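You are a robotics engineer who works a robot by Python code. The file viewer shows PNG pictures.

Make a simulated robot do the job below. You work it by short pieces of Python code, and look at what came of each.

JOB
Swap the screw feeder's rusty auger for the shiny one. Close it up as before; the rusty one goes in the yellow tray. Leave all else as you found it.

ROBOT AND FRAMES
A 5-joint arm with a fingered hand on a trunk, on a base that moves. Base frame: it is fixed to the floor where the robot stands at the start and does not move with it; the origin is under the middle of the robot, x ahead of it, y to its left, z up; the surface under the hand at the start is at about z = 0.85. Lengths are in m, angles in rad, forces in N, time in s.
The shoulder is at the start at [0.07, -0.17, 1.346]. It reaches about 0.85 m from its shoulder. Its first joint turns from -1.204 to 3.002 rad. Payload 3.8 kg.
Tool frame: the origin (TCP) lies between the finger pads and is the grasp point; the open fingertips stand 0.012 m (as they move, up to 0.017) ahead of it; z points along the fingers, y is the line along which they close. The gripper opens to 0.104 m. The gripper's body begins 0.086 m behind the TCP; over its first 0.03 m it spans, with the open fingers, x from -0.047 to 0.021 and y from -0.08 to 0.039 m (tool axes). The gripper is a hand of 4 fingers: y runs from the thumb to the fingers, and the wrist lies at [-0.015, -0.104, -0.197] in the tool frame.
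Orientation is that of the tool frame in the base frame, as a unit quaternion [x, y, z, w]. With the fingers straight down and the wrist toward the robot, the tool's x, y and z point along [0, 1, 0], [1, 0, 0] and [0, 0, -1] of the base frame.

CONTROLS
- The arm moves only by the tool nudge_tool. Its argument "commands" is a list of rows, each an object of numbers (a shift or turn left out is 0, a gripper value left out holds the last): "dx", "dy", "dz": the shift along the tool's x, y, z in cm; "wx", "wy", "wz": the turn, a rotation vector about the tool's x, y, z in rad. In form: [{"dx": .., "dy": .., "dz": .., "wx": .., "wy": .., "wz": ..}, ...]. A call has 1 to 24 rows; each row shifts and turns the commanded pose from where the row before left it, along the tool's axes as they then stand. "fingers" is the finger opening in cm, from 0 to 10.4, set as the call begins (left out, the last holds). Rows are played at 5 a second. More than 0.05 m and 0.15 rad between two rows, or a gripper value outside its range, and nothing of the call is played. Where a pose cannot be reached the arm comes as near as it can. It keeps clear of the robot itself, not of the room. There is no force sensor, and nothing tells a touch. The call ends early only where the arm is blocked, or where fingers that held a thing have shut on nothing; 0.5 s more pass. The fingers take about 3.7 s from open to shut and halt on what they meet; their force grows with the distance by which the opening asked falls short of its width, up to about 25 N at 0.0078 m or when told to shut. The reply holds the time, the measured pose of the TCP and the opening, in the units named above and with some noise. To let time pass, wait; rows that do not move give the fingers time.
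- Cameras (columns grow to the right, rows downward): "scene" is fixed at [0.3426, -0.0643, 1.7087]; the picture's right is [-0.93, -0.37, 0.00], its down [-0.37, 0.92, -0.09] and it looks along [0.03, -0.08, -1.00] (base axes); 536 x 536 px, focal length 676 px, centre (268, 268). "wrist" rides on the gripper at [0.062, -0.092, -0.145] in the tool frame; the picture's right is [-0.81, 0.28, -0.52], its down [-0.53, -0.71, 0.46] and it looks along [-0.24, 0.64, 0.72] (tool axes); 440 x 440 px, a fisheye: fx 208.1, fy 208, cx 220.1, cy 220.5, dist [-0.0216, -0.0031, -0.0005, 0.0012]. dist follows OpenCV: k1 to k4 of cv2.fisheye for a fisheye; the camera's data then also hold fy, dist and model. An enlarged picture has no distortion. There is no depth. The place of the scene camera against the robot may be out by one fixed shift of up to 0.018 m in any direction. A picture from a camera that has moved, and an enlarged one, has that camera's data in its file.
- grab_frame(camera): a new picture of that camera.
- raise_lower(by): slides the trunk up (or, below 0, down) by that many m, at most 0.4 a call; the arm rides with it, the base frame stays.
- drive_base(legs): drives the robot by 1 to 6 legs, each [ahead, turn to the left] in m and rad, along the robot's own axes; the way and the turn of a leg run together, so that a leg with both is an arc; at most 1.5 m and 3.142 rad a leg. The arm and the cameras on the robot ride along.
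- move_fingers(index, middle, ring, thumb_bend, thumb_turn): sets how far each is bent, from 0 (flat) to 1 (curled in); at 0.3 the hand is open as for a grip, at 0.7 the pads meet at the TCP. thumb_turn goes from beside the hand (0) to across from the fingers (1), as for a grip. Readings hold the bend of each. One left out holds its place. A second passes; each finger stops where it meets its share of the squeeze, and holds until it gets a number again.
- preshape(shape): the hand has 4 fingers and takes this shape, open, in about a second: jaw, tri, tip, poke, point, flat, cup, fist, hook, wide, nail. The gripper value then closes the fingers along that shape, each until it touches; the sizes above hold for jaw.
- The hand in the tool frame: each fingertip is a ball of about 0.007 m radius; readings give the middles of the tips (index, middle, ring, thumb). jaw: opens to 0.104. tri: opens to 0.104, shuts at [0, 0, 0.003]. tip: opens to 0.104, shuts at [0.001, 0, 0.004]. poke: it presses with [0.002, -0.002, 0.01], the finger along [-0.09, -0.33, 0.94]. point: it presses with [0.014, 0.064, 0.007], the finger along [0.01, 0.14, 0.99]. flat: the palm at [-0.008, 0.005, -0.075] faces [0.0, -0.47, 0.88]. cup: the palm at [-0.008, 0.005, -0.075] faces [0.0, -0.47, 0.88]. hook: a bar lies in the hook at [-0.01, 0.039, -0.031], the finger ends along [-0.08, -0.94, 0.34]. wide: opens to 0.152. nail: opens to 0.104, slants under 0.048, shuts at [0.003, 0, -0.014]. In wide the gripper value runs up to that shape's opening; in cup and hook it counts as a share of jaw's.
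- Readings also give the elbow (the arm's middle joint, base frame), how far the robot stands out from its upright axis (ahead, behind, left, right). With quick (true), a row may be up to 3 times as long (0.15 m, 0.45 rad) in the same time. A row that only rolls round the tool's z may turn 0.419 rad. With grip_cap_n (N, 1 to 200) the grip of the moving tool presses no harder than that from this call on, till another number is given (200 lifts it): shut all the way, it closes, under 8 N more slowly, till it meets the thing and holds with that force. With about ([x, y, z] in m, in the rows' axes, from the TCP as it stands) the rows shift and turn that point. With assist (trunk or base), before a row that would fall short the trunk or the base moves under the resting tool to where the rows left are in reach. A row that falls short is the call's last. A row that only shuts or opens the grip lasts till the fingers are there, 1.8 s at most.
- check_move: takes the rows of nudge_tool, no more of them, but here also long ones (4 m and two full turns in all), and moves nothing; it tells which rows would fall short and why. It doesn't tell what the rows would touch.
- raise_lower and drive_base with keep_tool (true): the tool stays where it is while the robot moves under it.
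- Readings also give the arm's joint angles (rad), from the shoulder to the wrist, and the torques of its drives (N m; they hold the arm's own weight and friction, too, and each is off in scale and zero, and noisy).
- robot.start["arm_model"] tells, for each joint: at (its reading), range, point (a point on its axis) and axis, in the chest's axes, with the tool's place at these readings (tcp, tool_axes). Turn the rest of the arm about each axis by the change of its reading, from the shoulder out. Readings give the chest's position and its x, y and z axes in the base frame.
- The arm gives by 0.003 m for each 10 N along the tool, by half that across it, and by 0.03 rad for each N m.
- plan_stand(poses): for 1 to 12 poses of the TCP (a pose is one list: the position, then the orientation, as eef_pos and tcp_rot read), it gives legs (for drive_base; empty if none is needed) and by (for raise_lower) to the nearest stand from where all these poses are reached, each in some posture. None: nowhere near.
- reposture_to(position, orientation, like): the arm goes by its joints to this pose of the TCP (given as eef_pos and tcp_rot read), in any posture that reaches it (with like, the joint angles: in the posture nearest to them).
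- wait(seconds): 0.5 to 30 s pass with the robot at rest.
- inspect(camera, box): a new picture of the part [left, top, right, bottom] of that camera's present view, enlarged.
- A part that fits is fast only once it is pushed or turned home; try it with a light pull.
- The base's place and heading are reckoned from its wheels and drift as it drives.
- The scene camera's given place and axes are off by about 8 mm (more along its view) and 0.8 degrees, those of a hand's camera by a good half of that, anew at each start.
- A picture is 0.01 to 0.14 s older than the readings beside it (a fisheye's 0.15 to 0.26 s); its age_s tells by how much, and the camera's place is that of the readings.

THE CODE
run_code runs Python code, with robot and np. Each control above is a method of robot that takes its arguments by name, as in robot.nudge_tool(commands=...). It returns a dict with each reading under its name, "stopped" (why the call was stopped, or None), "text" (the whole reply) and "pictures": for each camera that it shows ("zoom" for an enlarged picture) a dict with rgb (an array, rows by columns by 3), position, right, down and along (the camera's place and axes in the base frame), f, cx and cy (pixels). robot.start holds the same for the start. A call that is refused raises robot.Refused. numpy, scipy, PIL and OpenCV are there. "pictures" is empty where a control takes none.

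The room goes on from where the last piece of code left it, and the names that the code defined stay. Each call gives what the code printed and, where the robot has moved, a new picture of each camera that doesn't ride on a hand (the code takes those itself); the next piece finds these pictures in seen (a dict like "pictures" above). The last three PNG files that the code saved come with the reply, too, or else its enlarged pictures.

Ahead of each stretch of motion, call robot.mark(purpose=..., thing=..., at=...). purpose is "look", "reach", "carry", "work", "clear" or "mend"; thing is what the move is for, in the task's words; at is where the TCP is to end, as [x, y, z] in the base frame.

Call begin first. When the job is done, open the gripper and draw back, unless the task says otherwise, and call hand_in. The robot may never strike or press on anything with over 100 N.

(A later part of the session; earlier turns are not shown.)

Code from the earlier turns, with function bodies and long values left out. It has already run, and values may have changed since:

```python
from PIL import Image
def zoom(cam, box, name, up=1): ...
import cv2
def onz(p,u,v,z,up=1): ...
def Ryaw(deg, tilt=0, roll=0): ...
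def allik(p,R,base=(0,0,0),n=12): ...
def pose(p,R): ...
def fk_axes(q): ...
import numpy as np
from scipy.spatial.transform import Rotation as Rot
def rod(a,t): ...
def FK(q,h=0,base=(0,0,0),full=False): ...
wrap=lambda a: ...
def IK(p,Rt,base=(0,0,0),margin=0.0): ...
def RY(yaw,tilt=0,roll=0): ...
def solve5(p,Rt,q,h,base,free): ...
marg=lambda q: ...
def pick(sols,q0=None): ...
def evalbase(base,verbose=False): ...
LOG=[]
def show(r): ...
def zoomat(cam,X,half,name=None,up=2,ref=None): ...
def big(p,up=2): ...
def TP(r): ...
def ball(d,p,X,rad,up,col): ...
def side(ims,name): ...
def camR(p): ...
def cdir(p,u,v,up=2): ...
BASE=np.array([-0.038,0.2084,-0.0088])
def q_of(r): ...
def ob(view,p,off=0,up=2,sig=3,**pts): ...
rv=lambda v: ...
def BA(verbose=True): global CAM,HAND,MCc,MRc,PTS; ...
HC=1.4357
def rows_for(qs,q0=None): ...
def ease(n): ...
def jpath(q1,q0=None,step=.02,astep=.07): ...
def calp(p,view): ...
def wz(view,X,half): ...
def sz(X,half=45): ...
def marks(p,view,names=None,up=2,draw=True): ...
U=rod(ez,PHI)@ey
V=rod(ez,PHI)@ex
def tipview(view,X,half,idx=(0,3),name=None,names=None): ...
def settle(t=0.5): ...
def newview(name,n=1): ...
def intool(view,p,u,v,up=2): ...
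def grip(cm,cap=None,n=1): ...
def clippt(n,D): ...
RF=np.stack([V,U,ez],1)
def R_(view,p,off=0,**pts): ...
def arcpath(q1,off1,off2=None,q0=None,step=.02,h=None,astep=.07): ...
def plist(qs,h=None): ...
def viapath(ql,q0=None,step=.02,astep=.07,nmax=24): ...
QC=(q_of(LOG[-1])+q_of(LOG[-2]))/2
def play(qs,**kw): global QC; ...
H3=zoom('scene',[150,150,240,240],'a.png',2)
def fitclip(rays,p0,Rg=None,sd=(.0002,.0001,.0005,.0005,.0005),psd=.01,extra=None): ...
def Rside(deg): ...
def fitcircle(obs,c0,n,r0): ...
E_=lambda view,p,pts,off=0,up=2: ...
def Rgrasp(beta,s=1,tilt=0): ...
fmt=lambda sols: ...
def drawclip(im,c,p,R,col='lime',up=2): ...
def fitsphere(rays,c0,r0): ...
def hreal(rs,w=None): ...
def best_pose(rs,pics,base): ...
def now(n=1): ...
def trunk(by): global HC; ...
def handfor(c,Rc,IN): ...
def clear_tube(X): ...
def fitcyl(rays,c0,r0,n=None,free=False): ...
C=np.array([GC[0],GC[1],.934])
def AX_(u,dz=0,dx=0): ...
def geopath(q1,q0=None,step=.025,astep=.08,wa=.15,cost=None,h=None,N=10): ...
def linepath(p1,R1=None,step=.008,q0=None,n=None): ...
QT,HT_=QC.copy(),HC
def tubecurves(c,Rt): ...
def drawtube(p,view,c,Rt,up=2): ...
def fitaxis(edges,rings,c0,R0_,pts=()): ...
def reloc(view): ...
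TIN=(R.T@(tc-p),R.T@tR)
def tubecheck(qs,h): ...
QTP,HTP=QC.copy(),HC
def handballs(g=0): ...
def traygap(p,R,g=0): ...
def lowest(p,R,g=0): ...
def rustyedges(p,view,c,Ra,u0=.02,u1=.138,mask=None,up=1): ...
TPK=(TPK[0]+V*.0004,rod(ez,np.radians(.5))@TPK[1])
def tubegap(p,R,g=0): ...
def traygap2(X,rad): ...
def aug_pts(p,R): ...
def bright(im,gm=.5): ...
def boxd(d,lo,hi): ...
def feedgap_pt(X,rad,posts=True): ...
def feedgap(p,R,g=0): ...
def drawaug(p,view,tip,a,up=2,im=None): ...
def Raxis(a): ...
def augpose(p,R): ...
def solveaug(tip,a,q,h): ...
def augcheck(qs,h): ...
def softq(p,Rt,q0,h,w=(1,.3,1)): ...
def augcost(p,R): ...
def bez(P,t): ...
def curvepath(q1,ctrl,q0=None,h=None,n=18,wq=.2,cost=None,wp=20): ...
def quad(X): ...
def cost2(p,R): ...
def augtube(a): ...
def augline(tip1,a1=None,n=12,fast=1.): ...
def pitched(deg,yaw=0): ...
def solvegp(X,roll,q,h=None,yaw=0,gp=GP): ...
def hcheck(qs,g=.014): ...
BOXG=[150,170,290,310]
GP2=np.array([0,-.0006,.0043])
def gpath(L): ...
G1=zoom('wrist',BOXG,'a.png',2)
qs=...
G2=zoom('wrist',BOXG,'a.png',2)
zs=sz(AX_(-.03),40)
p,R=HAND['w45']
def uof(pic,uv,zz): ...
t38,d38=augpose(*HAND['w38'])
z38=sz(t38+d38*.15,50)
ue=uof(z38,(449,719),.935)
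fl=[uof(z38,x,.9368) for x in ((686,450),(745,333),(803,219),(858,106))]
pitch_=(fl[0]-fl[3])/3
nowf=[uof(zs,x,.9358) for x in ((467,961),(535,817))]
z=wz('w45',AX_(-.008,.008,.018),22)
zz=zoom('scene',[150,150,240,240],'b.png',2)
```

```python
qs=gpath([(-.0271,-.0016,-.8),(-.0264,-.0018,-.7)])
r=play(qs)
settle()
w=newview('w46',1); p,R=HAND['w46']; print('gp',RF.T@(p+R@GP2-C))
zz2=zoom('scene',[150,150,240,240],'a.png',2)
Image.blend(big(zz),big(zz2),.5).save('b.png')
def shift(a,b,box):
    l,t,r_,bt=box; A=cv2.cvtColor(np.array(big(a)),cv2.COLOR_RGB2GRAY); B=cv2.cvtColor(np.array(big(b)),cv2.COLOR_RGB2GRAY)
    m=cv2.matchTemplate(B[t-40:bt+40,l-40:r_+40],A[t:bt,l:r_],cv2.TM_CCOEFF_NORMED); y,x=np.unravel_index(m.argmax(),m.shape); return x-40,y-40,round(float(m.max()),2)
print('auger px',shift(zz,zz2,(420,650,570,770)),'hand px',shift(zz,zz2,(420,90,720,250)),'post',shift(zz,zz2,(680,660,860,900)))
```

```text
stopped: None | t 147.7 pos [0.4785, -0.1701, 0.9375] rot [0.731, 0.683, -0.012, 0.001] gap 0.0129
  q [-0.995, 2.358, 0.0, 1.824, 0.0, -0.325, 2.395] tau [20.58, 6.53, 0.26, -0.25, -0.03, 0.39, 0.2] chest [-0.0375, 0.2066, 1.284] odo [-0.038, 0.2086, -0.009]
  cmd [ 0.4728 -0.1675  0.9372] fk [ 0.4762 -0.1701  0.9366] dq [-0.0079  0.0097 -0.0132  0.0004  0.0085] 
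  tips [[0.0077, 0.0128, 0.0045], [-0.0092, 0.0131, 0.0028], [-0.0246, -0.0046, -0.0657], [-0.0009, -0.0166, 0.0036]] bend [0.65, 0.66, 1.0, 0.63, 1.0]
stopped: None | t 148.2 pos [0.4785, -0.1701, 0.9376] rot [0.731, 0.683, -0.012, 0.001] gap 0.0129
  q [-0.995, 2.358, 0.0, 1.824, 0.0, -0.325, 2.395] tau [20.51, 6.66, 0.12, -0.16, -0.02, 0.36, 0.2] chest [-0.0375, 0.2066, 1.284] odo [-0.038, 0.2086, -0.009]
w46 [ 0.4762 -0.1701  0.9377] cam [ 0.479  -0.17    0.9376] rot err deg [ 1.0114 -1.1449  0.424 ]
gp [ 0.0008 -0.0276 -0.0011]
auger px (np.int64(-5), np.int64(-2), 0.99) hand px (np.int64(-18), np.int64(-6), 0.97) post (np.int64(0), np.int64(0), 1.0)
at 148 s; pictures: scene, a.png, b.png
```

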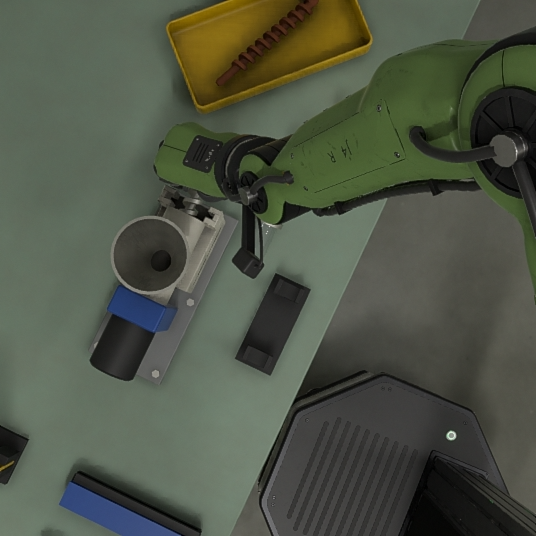

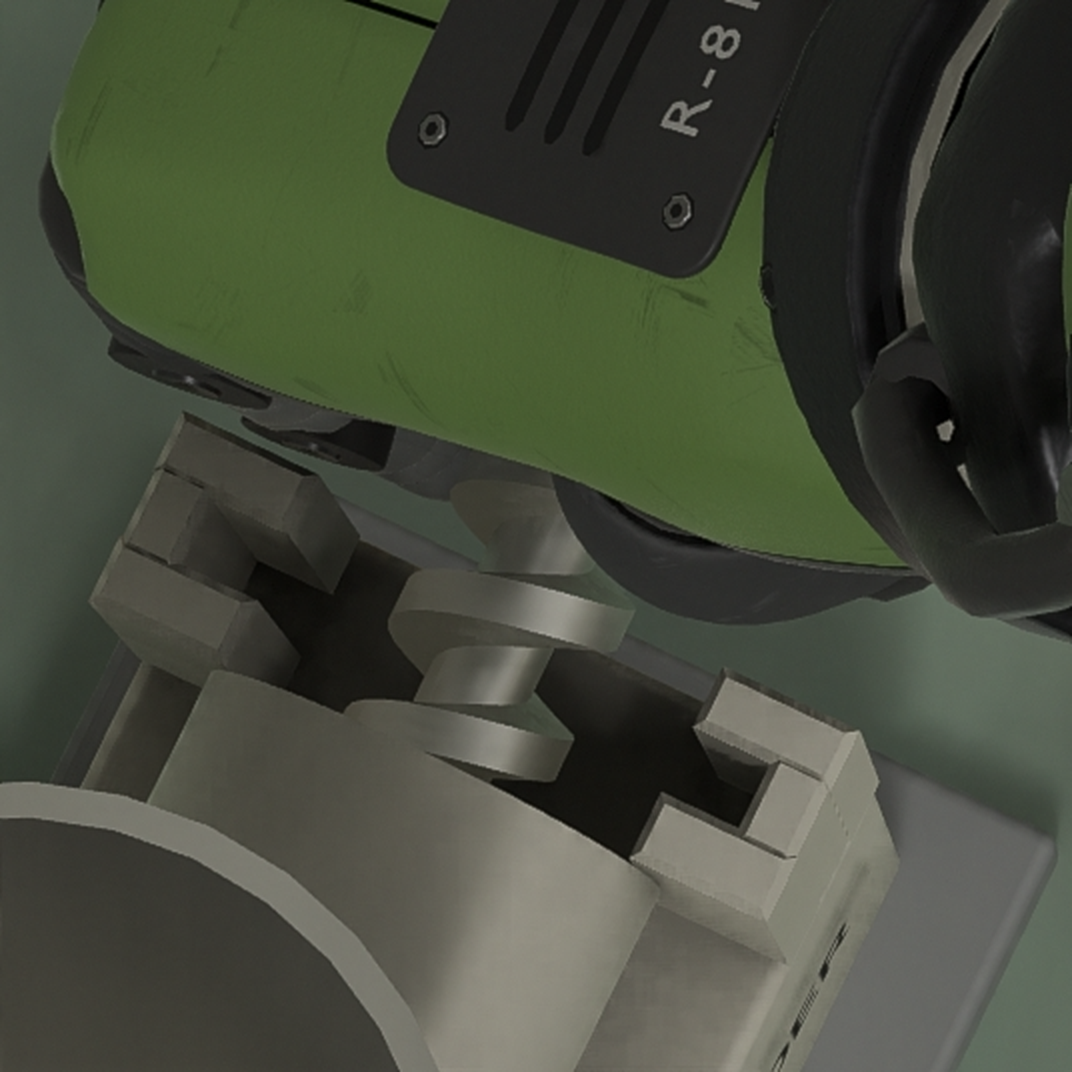

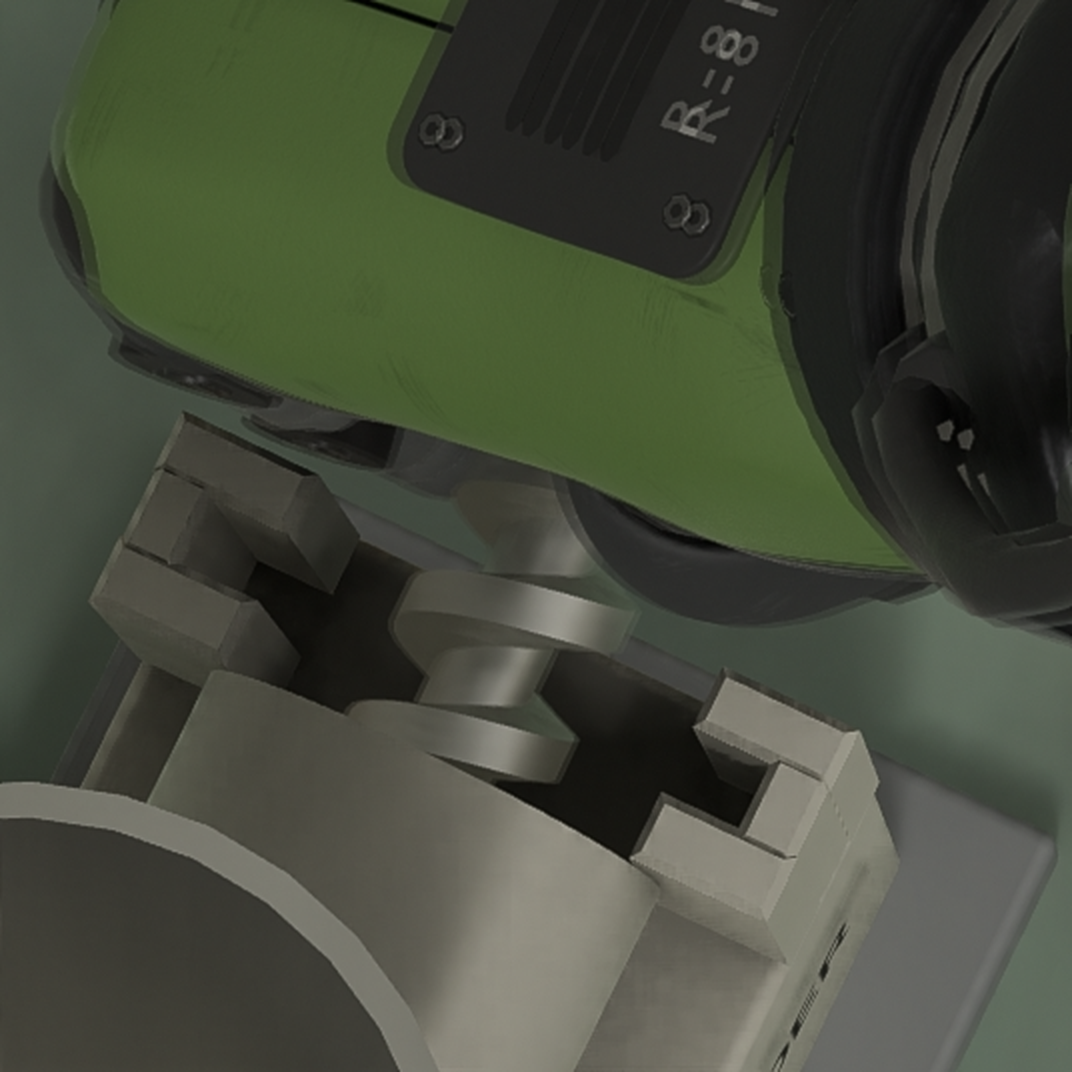

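```python
robot.mark(purpose='clear',thing='shiny auger',at=[float(x) for x in AX_(-.028,.035)])
r=grip(3.2,n=2)
trunk(.032)
settle()
w=newview('w47',1); p,R=HAND['w47']
print(QTP,HTP,HC,TPK,TIN)
z=wz('w47',AX_(-.025),60); drawaug(z,'w47',AX_(-.0596,-.003),pitched(1),im=marks(z,'w47')).save('a.png')
tc=TPK[0]+TPK[1][:,1]*-.022
z=wz('w47',tc,75); drawtube(z,'w47',*TPK).save('b.png')
zs=sz(tc,70); drawtube(zs,'s',*TPK).save('c.png')
```

```text
stopped: None | t 149.9 pos [0.4755, -0.168, 0.9376] rot [0.731, 0.683, -0.013, -0.001] gap 0.034
  q [-0.993, 2.358, 0.0, 1.829, 0.0, -0.325, 2.398] tau [18.4, 6.22, -0.07, -0.95, 0.01, 0.06, 0.08] chest [-0.0363, 0.2083, 1.2831] odo [-0.038, 0.2086, -0.009]
  tips [[0.0092, 0.0275, 0.0036], [-0.0088, 0.0227, 0.0034], [-0.0254, -0.0072, -0.0555], [-0.0005, -0.0236, 0.0023]] bend [0.55, 0.58, 0.95, 0.57, 1.0]
stopped: None | t 151.0 pos [0.4771, -0.1671, 0.9694] rot [0.729, 0.684, -0.012, -0.003] gap 0.032
  q [-0.988, 2.354, 0.0, 1.831, 0.0, -0.321, 2.391] tau [19.33, 6.14, 0.02, -2.17, 0.0, -0.23, 0.1] chest [-0.0369, 0.2075, 1.3133] odo [-0.038, 0.2086, -0.009]
  cmd [ 0.4728 -0.1675  0.9692] now [ 0.475  -0.1678  0.9691] dq [-0.0009  0.0057 -0.0062  0.0044  0.0045] h 1.3146 [-0.767, 0.173]
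stopped: None | t 151.5 pos [0.4772, -0.1671, 0.9697] rot [0.729, 0.684, -0.012, -0.003] gap 0.032
  q [-0.988, 2.354, 0.0, 1.831, 0.0, -0.321, 2.391] tau [19.62, 5.82, -0.12, -1.87, -0.01, -0.3, 0.06] chest [-0.0371, 0.2077, 1.3133] odo [-0.038, 0.2086, -0.009]
w47 [ 0.475  -0.1678  0.9695] cam [ 0.4781 -0.1673  0.9702] rot err deg [ 1.0842 -0.7863  0.1824]
[-1.0079  2.0375  1.9775 -0.5893  1.9731] 1.273999736671391 1.3145875985659352 (array([ 0.3914, -0.1727,  0.8727]), array([[ 0.9986,  0.0525,  0.006 ],
       [-0.0527,  0.9801,  0.1914],
       [ 0.0042, -0.1915,  0.9815]])) (array([ 0.0447, -0.0003,  0.0033]), array([[-0.0101,  0.9997,  0.0209],
       [ 0.9999,  0.0101, -0.0003],
       [-0.0005,  0.0209, -0.9998]]))
{'plateNF': (132, 740), 'postFBo': (392, 64), 'postFFi': (467, 200), 'postFFo': (497, 132), 'postNBi': (223, 378), 'postNBo': (170, 478), 'postNFi': (355, 450), 'postNFo': (311, 553), 'redFF': (578, 16), 'redNB': (383, 364), 'redNF': (422, 385), 'rtip': (643, 499), 'spout': (654, 541), 'tray1': (804, 455)}
at 152 s; pictures: scene, a.png, b.png, c.png
```

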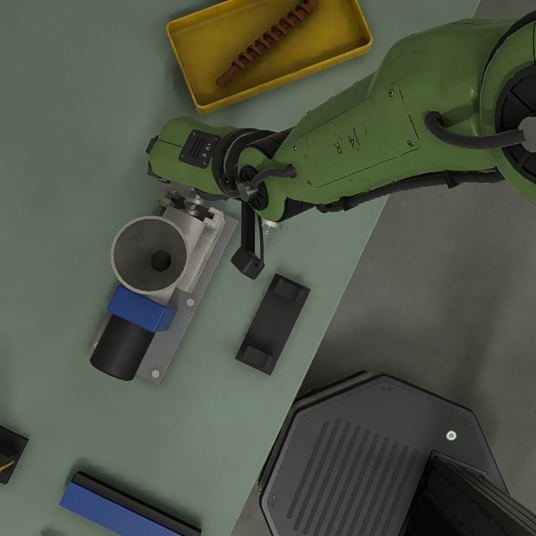

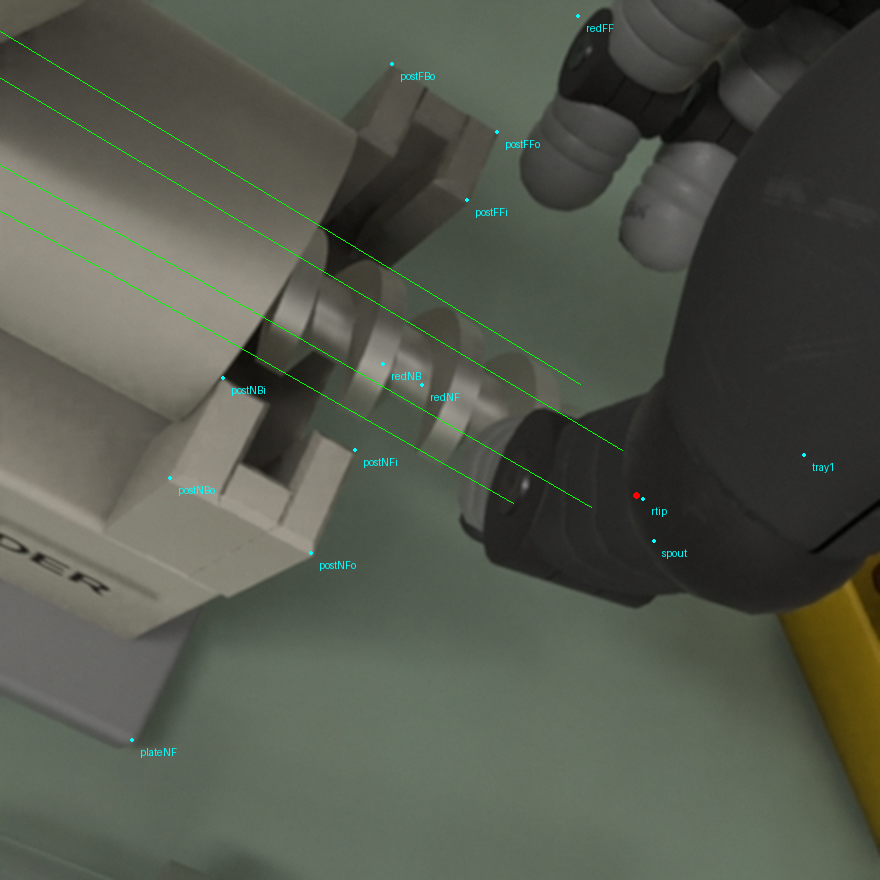

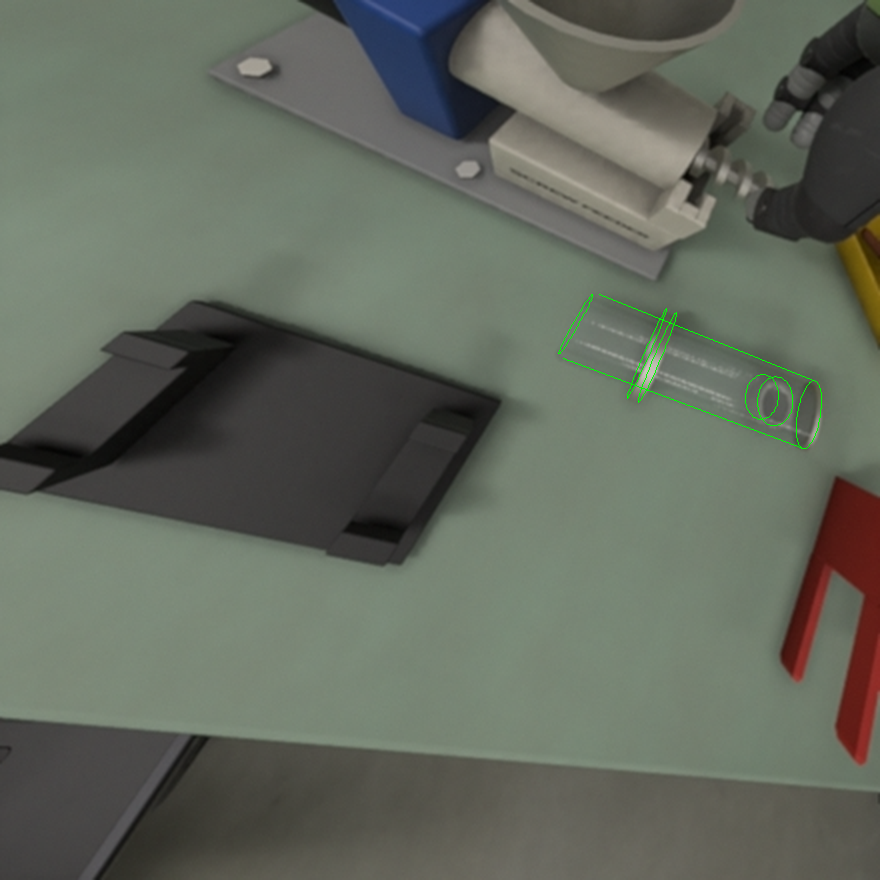

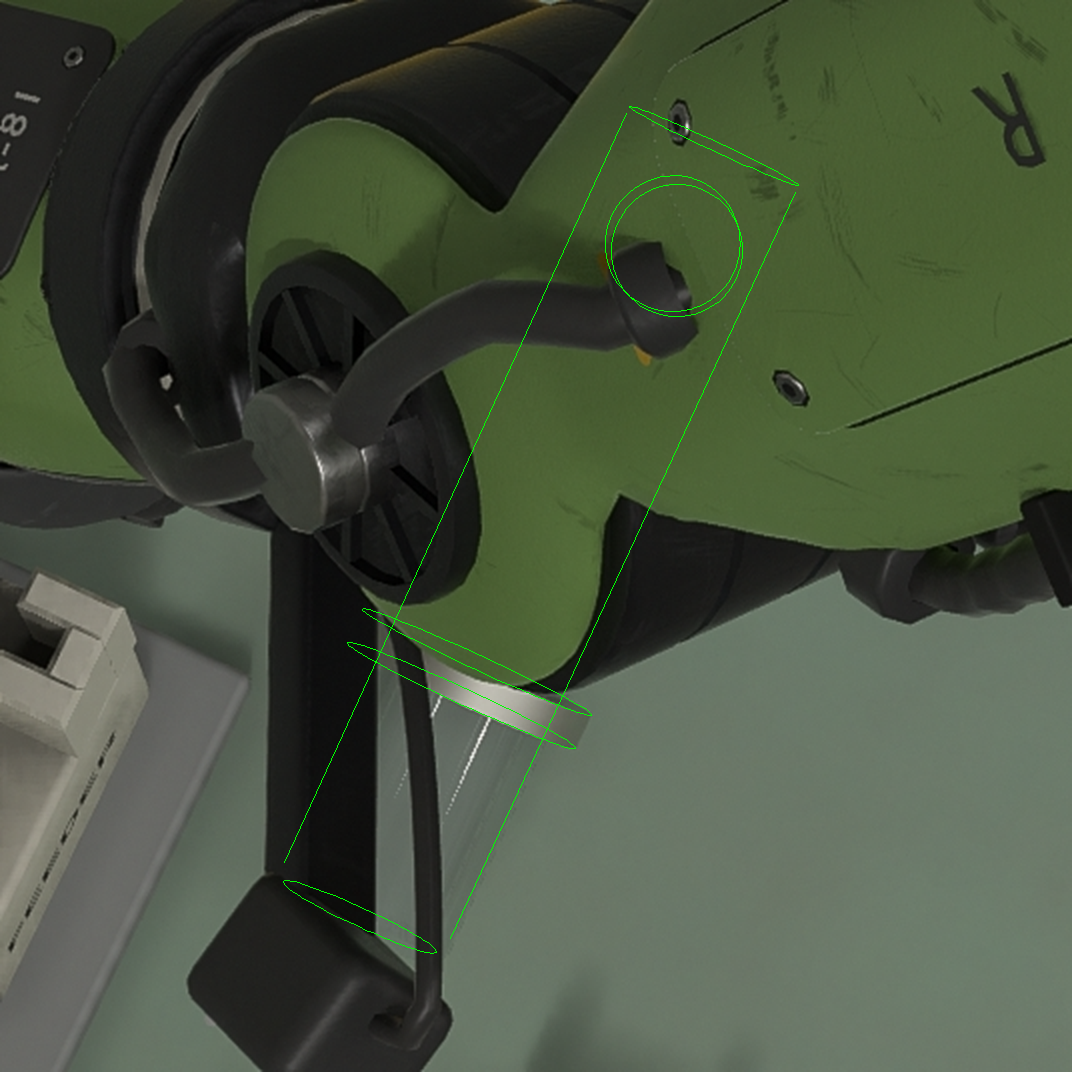

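```python
pT,RT_=FK(QTP,HTP,BASE); ph,Rh=handfor(*TPK,TIN)
print(pT,ph,np.degrees(Rot.from_matrix(RT_.T@Rh).as_rotvec()))
def freecost(p,R): return [3*max(0,.014-tubegap(p,R,.046))]
qs=geopath(QTP,step=.02,astep=.07,cost=freecost)
def auggap(p,R,g):
    o=[]
    for t,rad in handballs(g):
        d=RF.T@(p+R@t-C); o.append(np.hypot(max(0,np.hypot(d[0],d[2]+.003)-.0105),max(0,-.06-d[1]))-rad)
    return min(o)
for a in qs:
    p,R=FK(a,HC,BASE); print(p,np.degrees(Rot.from_matrix(RY(0).T@R).as_rotvec()).round(1),round(marg(a),2),'feed',round(feedgap(p,R,.046),3),'tube',round(tubegap(p,R,.046),3),'aug',round(auggap(p,R,.04),3))
print(robot.check_move(commands=rows_for(qs))['text'][:60])
```

```text
[ 0.3892 -0.2154  0.8828] [ 0.3898 -0.2162  0.8836] [-0.3107  0.0576 -0.3817]
[ 0.4638 -0.1728  0.9638] [ 0.8 -1.6  0. ] 0.16 feed 0.01 tube 0.073 aug 0.014
[ 0.4491 -0.1812  0.9554] [ 0.4 -3.1 -0.2] 0.16 feed 0.016 tube 0.059 aug 0.001
[ 0.4316 -0.1913  0.9456] [ 0.  -5.  -0.4] 0.16 feed 0.026 tube 0.043 aug -0.0
[ 0.4138 -0.2014  0.936 ] [-0.1 -7.  -0.5] 0.15 feed 0.032 tube 0.031 aug 0.004
[ 0.3987 -0.21    0.9282] [-0.  -8.8 -0.6] 0.15 feed 0.038 tube 0.027 aug 0.017
[ 0.3892 -0.2154  0.9234] [ 0.1 -9.9 -0.6] 0.14 feed 0.043 tube 0.025 aug 0.023
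every row is in reach
fingertips at the last pose, as now be
at 152 s; pictures: scene
```

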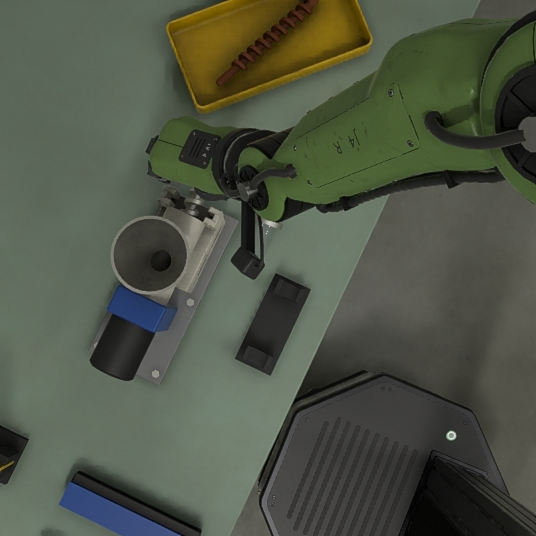

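```python
tg=ph+np.array([-.0021,.0003,-.0003])
sol=IK(tg,Rh,BASE,.03); print([(q.round(3),round(h,4)) for q,h in sol])
QG,HG=pick(sol,QTP); print(QG,HG)
assert abs(HG-HTP)<.012
qs=curvepath(QG,[(.41,-.2,.972)],n=8,wq=.5)
ok=True
for a in qs:
    p,R=FK(a,HC,BASE); print(p,np.degrees(Rot.from_matrix(RY(0).T@R).as_rotvec()).round(1),round(marg(a),2),'feed',round(feedgap(p,R,.046),3),'tube',round(tubegap(p,R,.046),3),'aug',round(auggap(p,R,.046),3)); ok&=auggap(p,R,.046)>.007 and tubegap(p,R,.046)>.01
print(robot.check_move(commands=rows_for(qs))['text'][:60])
if ok:
    robot.mark(purpose='reach',thing='outlet tube',at=[float(x) for x in ph])
    play(qs,fingers=4.4)
    settle()
    w=newview('w48',1); p,R=HAND['w48']; print('off',p-ph)
    z=wz('w48',tc,75); drawtube(z,'w48',*TPK).save('b.png')
    zz3=zoom('scene',[150,150,240,240],'a.png',2)
```

```text
[(array([-0.996,  2.016,  1.982, -0.586,  1.945]), np.float64(1.2735))]
[-0.9958  2.0159  1.9818 -0.5858  1.9453] 1.2735152960987244
[ 0.4652 -0.1715  0.9693] [ 0.1 -1.2  0. ] 0.18 feed 0.014 tube 0.079 aug 0.021
[ 0.4534 -0.1777  0.9687] [-1.5 -2.  -0.1] 0.21 feed 0.021 tube 0.072 aug 0.017
[ 0.439  -0.1854  0.9661] [-3.1 -3.3 -0.1] 0.23 feed 0.028 tube 0.064 aug 0.014
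[ 0.4239 -0.1938  0.9606] [-4.2 -5.   0.1] 0.24 feed 0.03 tube 0.054 aug 0.015
[ 0.4101 -0.2017  0.952 ] [-4.2 -6.9  0.3] 0.24 feed 0.035 tube 0.045 aug 0.017
[ 0.3991 -0.2084  0.9414] [-3.1 -8.4  0. ] 0.22 feed 0.04 tube 0.037 aug 0.018
[ 0.3918 -0.2131  0.9313] [-1.5 -9.3 -0.5] 0.18 feed 0.042 tube 0.032 aug 0.022
[ 0.3877 -0.2159  0.9243] [-0.2 -9.8 -1. ] 0.16 feed 0.043 tube 0.025 aug 0.024
every row is in reach
fingertips at the last pose, as now be
stopped: None | t 153.5 pos [0.392, -0.216, 0.924] rot [0.719, 0.69, -0.06, 0.061] gap 0.0419
  q [-0.995, 2.025, 0.0, 1.979, 0.0, -0.583, 1.953] tau [13.02, 7.13, -0.13, -0.62, 0.01, -0.19, 0.1] chest [-0.0374, 0.2073, 1.3129] odo [-0.038, 0.2086, -0.009]
  cmd [ 0.3877 -0.2159  0.9243] fk [ 0.3905 -0.2154  0.9259] dq [ 0.0008  0.0091 -0.0028  0.0028  0.0077] 
  tips [[0.0088, 0.0291, 0.0036], [-0.0086, 0.0291, 0.0037], [-0.0254, -0.0072, -0.0555], [-0.0003, -0.0298, 0.0026]] bend [0.53, 0.53, 0.95, 0.55, 1.0]
stopped: None | t 154.0 pos [0.3922, -0.2157, 0.9242] rot [0.719, 0.69, -0.06, 0.061] gap 0.0419
  q [-0.997, 2.026, 0.0, 1.979, 0.0, -0.585, 1.955] tau [13.48, 7.22, 0.08, -0.62, -0.05, -0.27, 0.05] chest [-0.0373, 0.2076, 1.313] odo [-0.038, 0.2086, -0.009]
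w48 [ 0.3901 -0.2157  0.924 ] cam [ 0.3928 -0.2163  0.9238] rot err deg [-0.27   -9.9023 -0.9662]
off [0.0002 0.0005 0.0404]
at 154 s; pictures: scene, b.png, a.png
```

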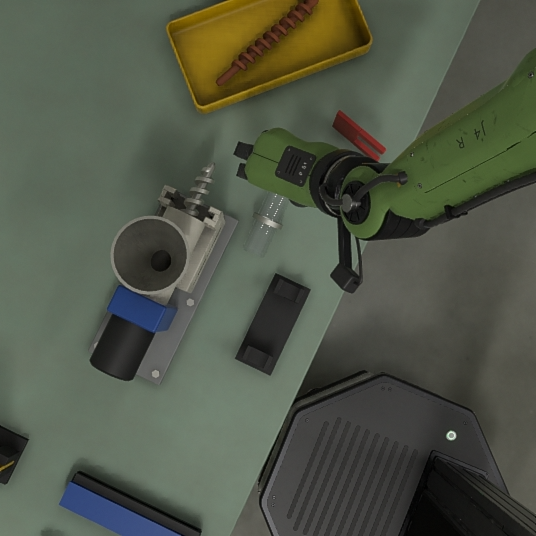

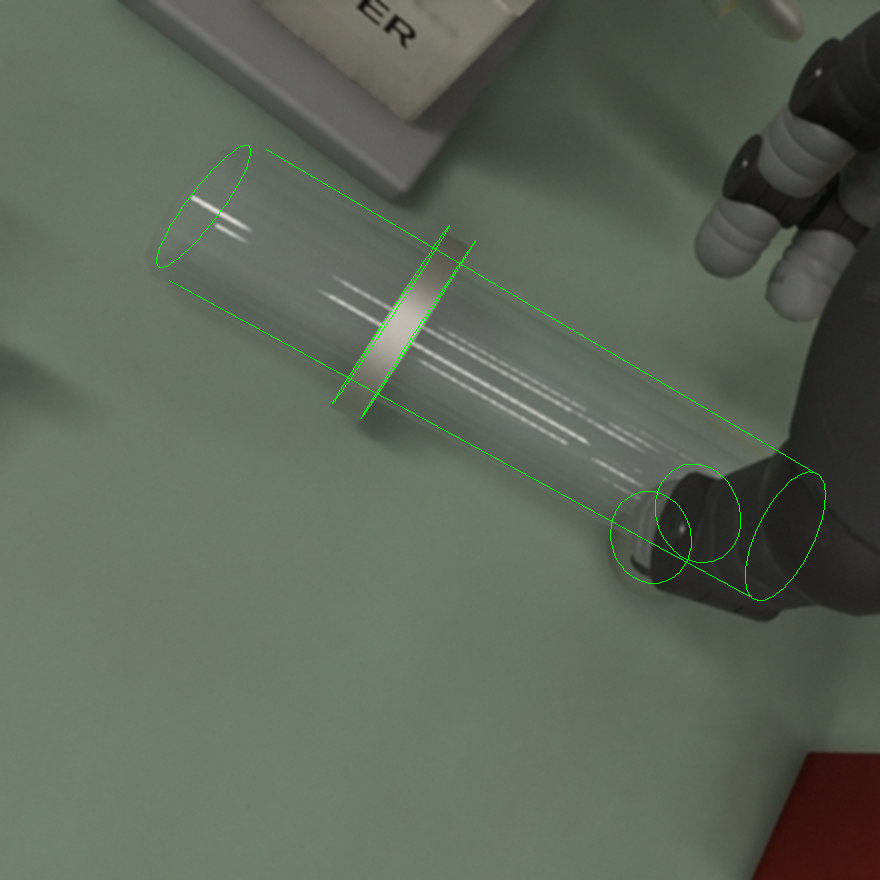

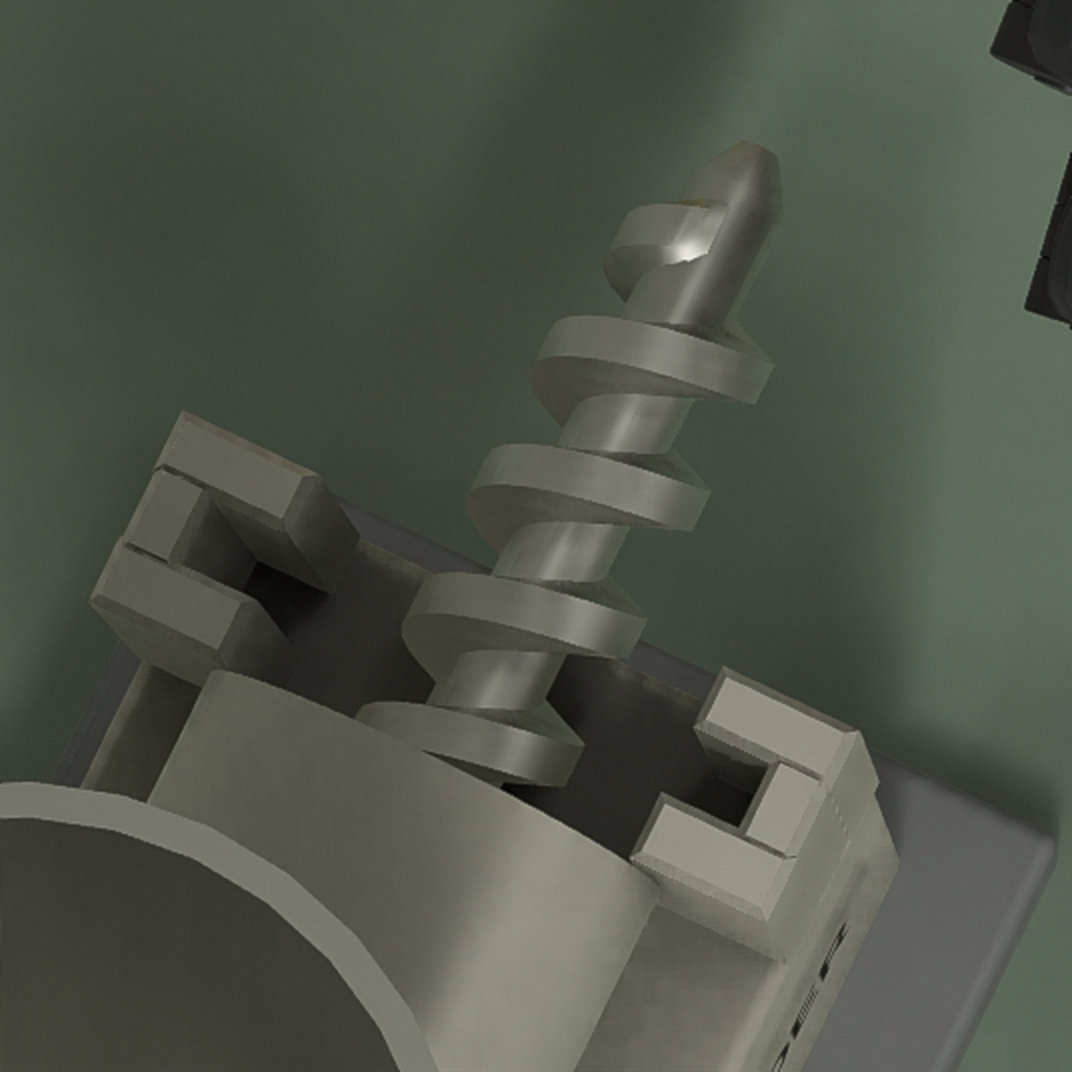

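```python
trunk(-.0406)
settle()
w=newview('w49',1); p,R=HAND['w49']; print('off',p-ph,'c in tool',R.T@(TPK[0]-p))
z=tipview('w49',tc,85,idx=(0,1,3),name='a.png'); drawtube(z,'w49',*TPK).save('b.png')
```

```text
stopped: None | t 155.2 pos [0.3909, -0.2153, 0.8855] rot [0.719, 0.69, -0.063, 0.06] gap 0.0419
  q [-1.002, 2.033, 0.0, 1.977, 0.0, -0.585, 1.962] tau [13.0, 6.87, -0.05, -0.74, -0.03, -0.2, 0.09] chest [-0.037, 0.2096, 1.2744] odo [-0.038, 0.2086, -0.009]
  cmd [ 0.3877 -0.2159  0.8837] now [ 0.3901 -0.2157  0.885 ] dq [-0.0062  0.0171 -0.0048  0.0008  0.0167] h 1.274 [-0.726, 0.214]
stopped: None | t 155.7 pos [0.391, -0.2158, 0.8851] rot [0.719, 0.69, -0.063, 0.059] gap 0.0419
  q [-1.004, 2.033, 0.0, 1.976, 0.0, -0.583, 1.963] tau [13.21, 7.1, -0.03, -0.69, 0.01, -0.24, 0.1] chest [-0.0369, 0.2094, 1.2744] odo [-0.038, 0.2086, -0.009]
w49 [ 0.3895 -0.2157  0.8849] cam [ 0.3927 -0.2141  0.886 ] rot err deg [ 0.0371 -9.9015 -0.942 ]
off [-0.0004  0.0005  0.0014] c in tool [0.0445 0.0001 0.0047]
{'plateNF': (355, 202), 'rtip': (775, 42), 'spout': (765, 100), 'tray1': (802, 180)}
tips [[ 0.4189 -0.2089  0.8798]
 [ 0.4181 -0.226   0.8827]
 [ 0.3596 -0.2151  0.8825]]
at 156 s; pictures: scene, a.png, b.png
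```

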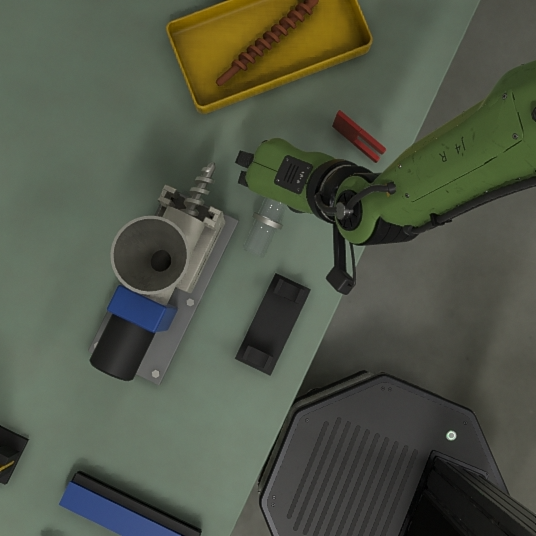

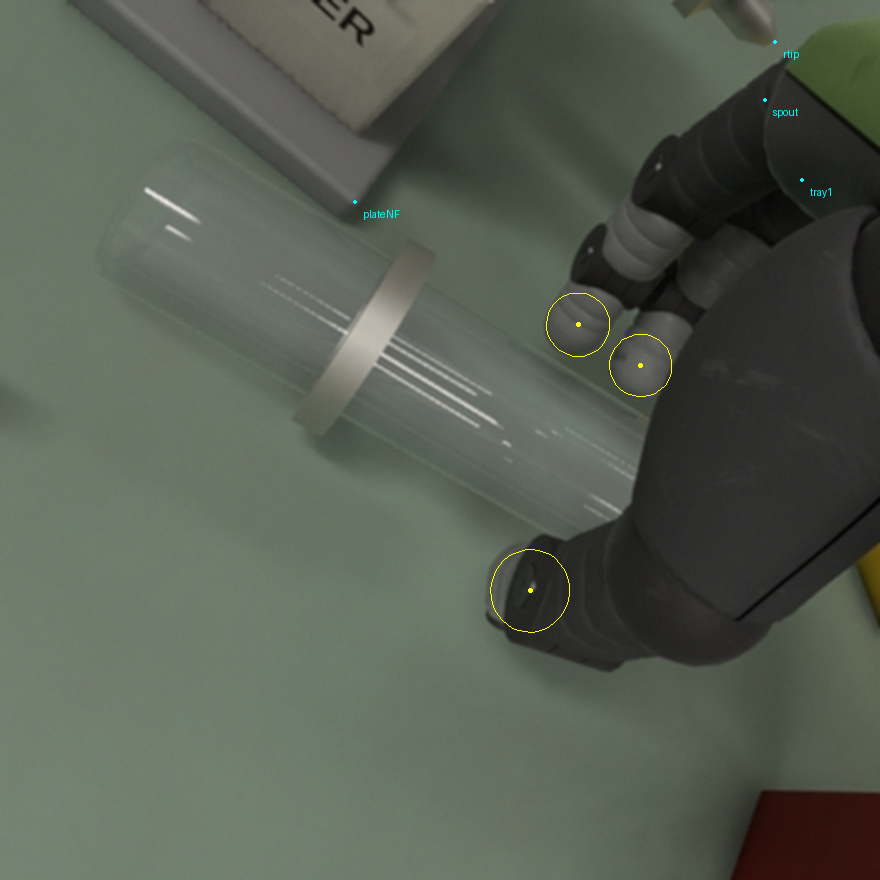

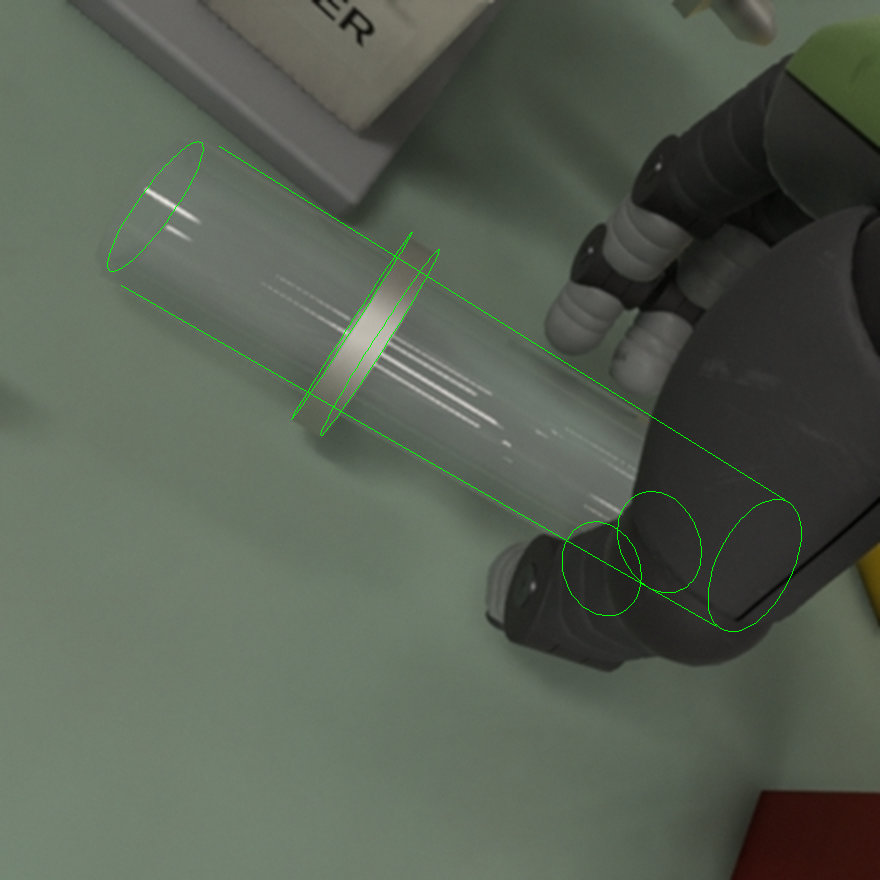

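```python
r=grip(0,18,n=3)
settle()
w=newview('w50',1); p,R=HAND['w50']; print('off',p-ph,'c in tool',R.T@(TPK[0]-p))
z=tipview('w50',tc,85,idx=(0,1,3),name='a.png'); drawtube(z,'w50',*TPK).save('b.png')
zs=sz(tc,70); drawtube(zs,'s',*TPK).save('c.png')
TIN0=TIN; TIN=(R.T@(TPK[0]-p),R.T@TPK[1]); print(TIN)
def solvetube(c,a,q,h=None):
    h=HC if h is None else h
    for _ in range(6):
        p,R=FK(q,h,BASE); Rt=rv(np.cross(R@TIN[1][:,1],a))@R
        q,ang,e=solve5(c-Rt@TIN[0],Rt,q,h,BASE,a)
    assert e<1e-5
    return q
def spoutroll(q,h=None):
    p,R=FK(q,HC if h is None else h,BASE); return round(float(np.degrees(np.arcsin((R@TIN[1])[:,2]@V))),1)
for u in (-.116,-.06,.004):
    q=solvetube(AX_(u,-.002),U,QT.copy()); print(u,q,spoutroll(q))
QT0=solvetube(AX_(-.116,-.003,-.002),U,QT.copy())
qs=curvepath(QT0,[(.392,-.22,.915),(.42,-.31,.93)],n=14,wq=.4)
print(tubecheck(qs,HC)); plist(qs); print(np.abs(np.diff([QC]+qs,axis=0)).max(1))
print(robot.check_move(commands=rows_for(qs))['text'][:60])
```

```text
stopped: None | t 158.2 pos [0.391, -0.2157, 0.885] rot [0.719, 0.69, -0.063, 0.059] gap 0.0225
  q [-1.004, 2.033, 0.0, 1.976, 0.0, -0.581, 1.963] tau [13.65, 6.62, -0.04, -0.74, -0.01, -0.26, 0.05] chest [-0.0368, 0.2093, 1.2744] odo [-0.038, 0.2086, -0.009]
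  tips [[0.0081, 0.0176, 0.0034], [-0.0097, 0.0193, 0.004], [-0.0245, -0.0045, -0.0664], [0.0, -0.0206, 0.0026]] bend [0.61, 0.61, 1.0, 0.6, 1.0]
stopped: None | t 158.7 pos [0.391, -0.2157, 0.885] rot [0.719, 0.69, -0.063, 0.059] gap 0.0225
  q [-1.004, 2.033, 0.0, 1.976, 0.0, -0.581, 1.963] tau [13.83, 6.71, -0.01, -0.49, -0.03, -0.27, 0.06] chest [-0.0368, 0.2093, 1.2744] odo [-0.038, 0.2086, -0.009]
w50 [ 0.3893 -0.2153  0.8848] cam [ 0.3927 -0.2141  0.8859] rot err deg [ 0.087  -9.8173 -1.0017]
off [-0.0005  0.0009  0.0013] c in tool [0.0441 0.0003 0.0047]
{'plateNF': (357, 202), 'rtip': (777, 43), 'spout': (766, 101), 'tray1': (804, 181)}
tips [[ 0.4072 -0.2086  0.88  ]
 [ 0.4081 -0.2263  0.8825]
 [ 0.3687 -0.2148  0.8823]]
(array([0.0441, 0.0003, 0.0047]), array([[-0.0109,  0.9997,  0.0214],
       [ 0.9999,  0.011 , -0.0052],
       [-0.0054,  0.0213, -0.9998]]))
-0.116 [-0.9724  2.1015  1.4297  0.1347  2.148 ] 2.3
-0.06 [-0.9304  2.1329  1.6382 -0.076   2.1781] -0.2
0.004 [-0.9529  2.284   1.7881 -0.2257  2.3298] 1.0
[ 0.3887 -0.2172  0.8885] auger 0.068 tray 0.083 clip 0.096 low 0.853
[ 0.3905 -0.221   0.8945] auger 0.062 tray 0.08 clip 0.092 low 0.859
[ 0.3933 -0.2273  0.9006] auger 0.056 tray 0.075 clip 0.085 low 0.864
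[ 0.3969 -0.2355  0.9062] auger 0.049 tray 0.068 clip 0.078 low 0.869
[ 0.4014 -0.2451  0.9113] auger 0.041 tray 0.058 clip 0.069 low 0.874
[ 0.4067 -0.2554  0.9159] auger 0.034 tray 0.046 clip 0.061 low 0.878
[ 0.4129 -0.2659  0.9199] auger 0.03 tray 0.035 clip 0.054 low 0.883
[ 0.4201 -0.2761  0.9232] auger 0.023 tray 0.024 clip 0.05 low 0.888
[ 0.4283 -0.2854  0.9258] auger 0.013 tray 0.015 clip 0.049 low 0.89
[ 0.4371 -0.2932  0.928 ] auger 0.004 tray 0.01 clip 0.052 low 0.891
[ 0.4453 -0.299   0.9308] auger 0.006 tray 0.008 clip 0.058 low 0.892
[ 0.453  -0.302   0.9331] auger 0.008 tray 0.009 clip 0.065 low 0.894
[ 0.46   -0.3028  0.9345] auger 0.009 tray 0.01 clip 0.072 low 0.895
[ 0.465  -0.3023  0.9352] auger 0.008 tray 0.01 clip 0.077 low 0.895
False
[ 0.3887 -0.2172  0.8885] [ -1.4 -10.1  -0.5] 0.18
[ 0.3905 -0.221   0.8945] [ -3.  -10.6   0.2] 0.21
[ 0.3933 -0.2273  0.9006] [ -4.7 -11.2   1.2] 0.24
[ 0.3969 -0.2355  0.9062] [ -6.4 -11.7   2.2] 0.28
[ 0.4014 -0.2451  0.9113] [ -8.  -12.2   3.2] 0.31
[ 0.4067 -0.2554  0.9159] [ -9.4 -12.4   4.1] 0.34
[ 0.4129 -0.2659  0.9199] [-10.5 -12.2   4.7] 0.36
[ 0.4201 -0.2761  0.9232] [-11.4 -11.4   4.9] 0.38
[ 0.4283 -0.2854  0.9258] [-11.7  -9.6   4.4] 0.39
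[ 0.4371 -0.2932  0.928 ] [-10.8  -6.5   2.9] 0.38
[ 0.4453 -0.299   0.9308] [-8.  -3.2  1.2] 0.34
[ 0.453  -0.302   0.9331] [-4.2 -0.9  0.2] 0.28
[ 0.46   -0.3028  0.9345] [-0.5  0.4 -0.4] 0.22
[ 0.465  -0.3023  0.9352] [ 2.2  1.2 -0.6] 0.19
[0.0292 0.0398 0.0443 0.0441 0.041  0.0354 0.0311 0.0516 0.0891 0.1384 0.1597 0.1349 0.104  0.0732]
every row is in reach
fingertips at the last pose, as now be
at 159 s; pictures: scene, a.png, b.png, c.png
```

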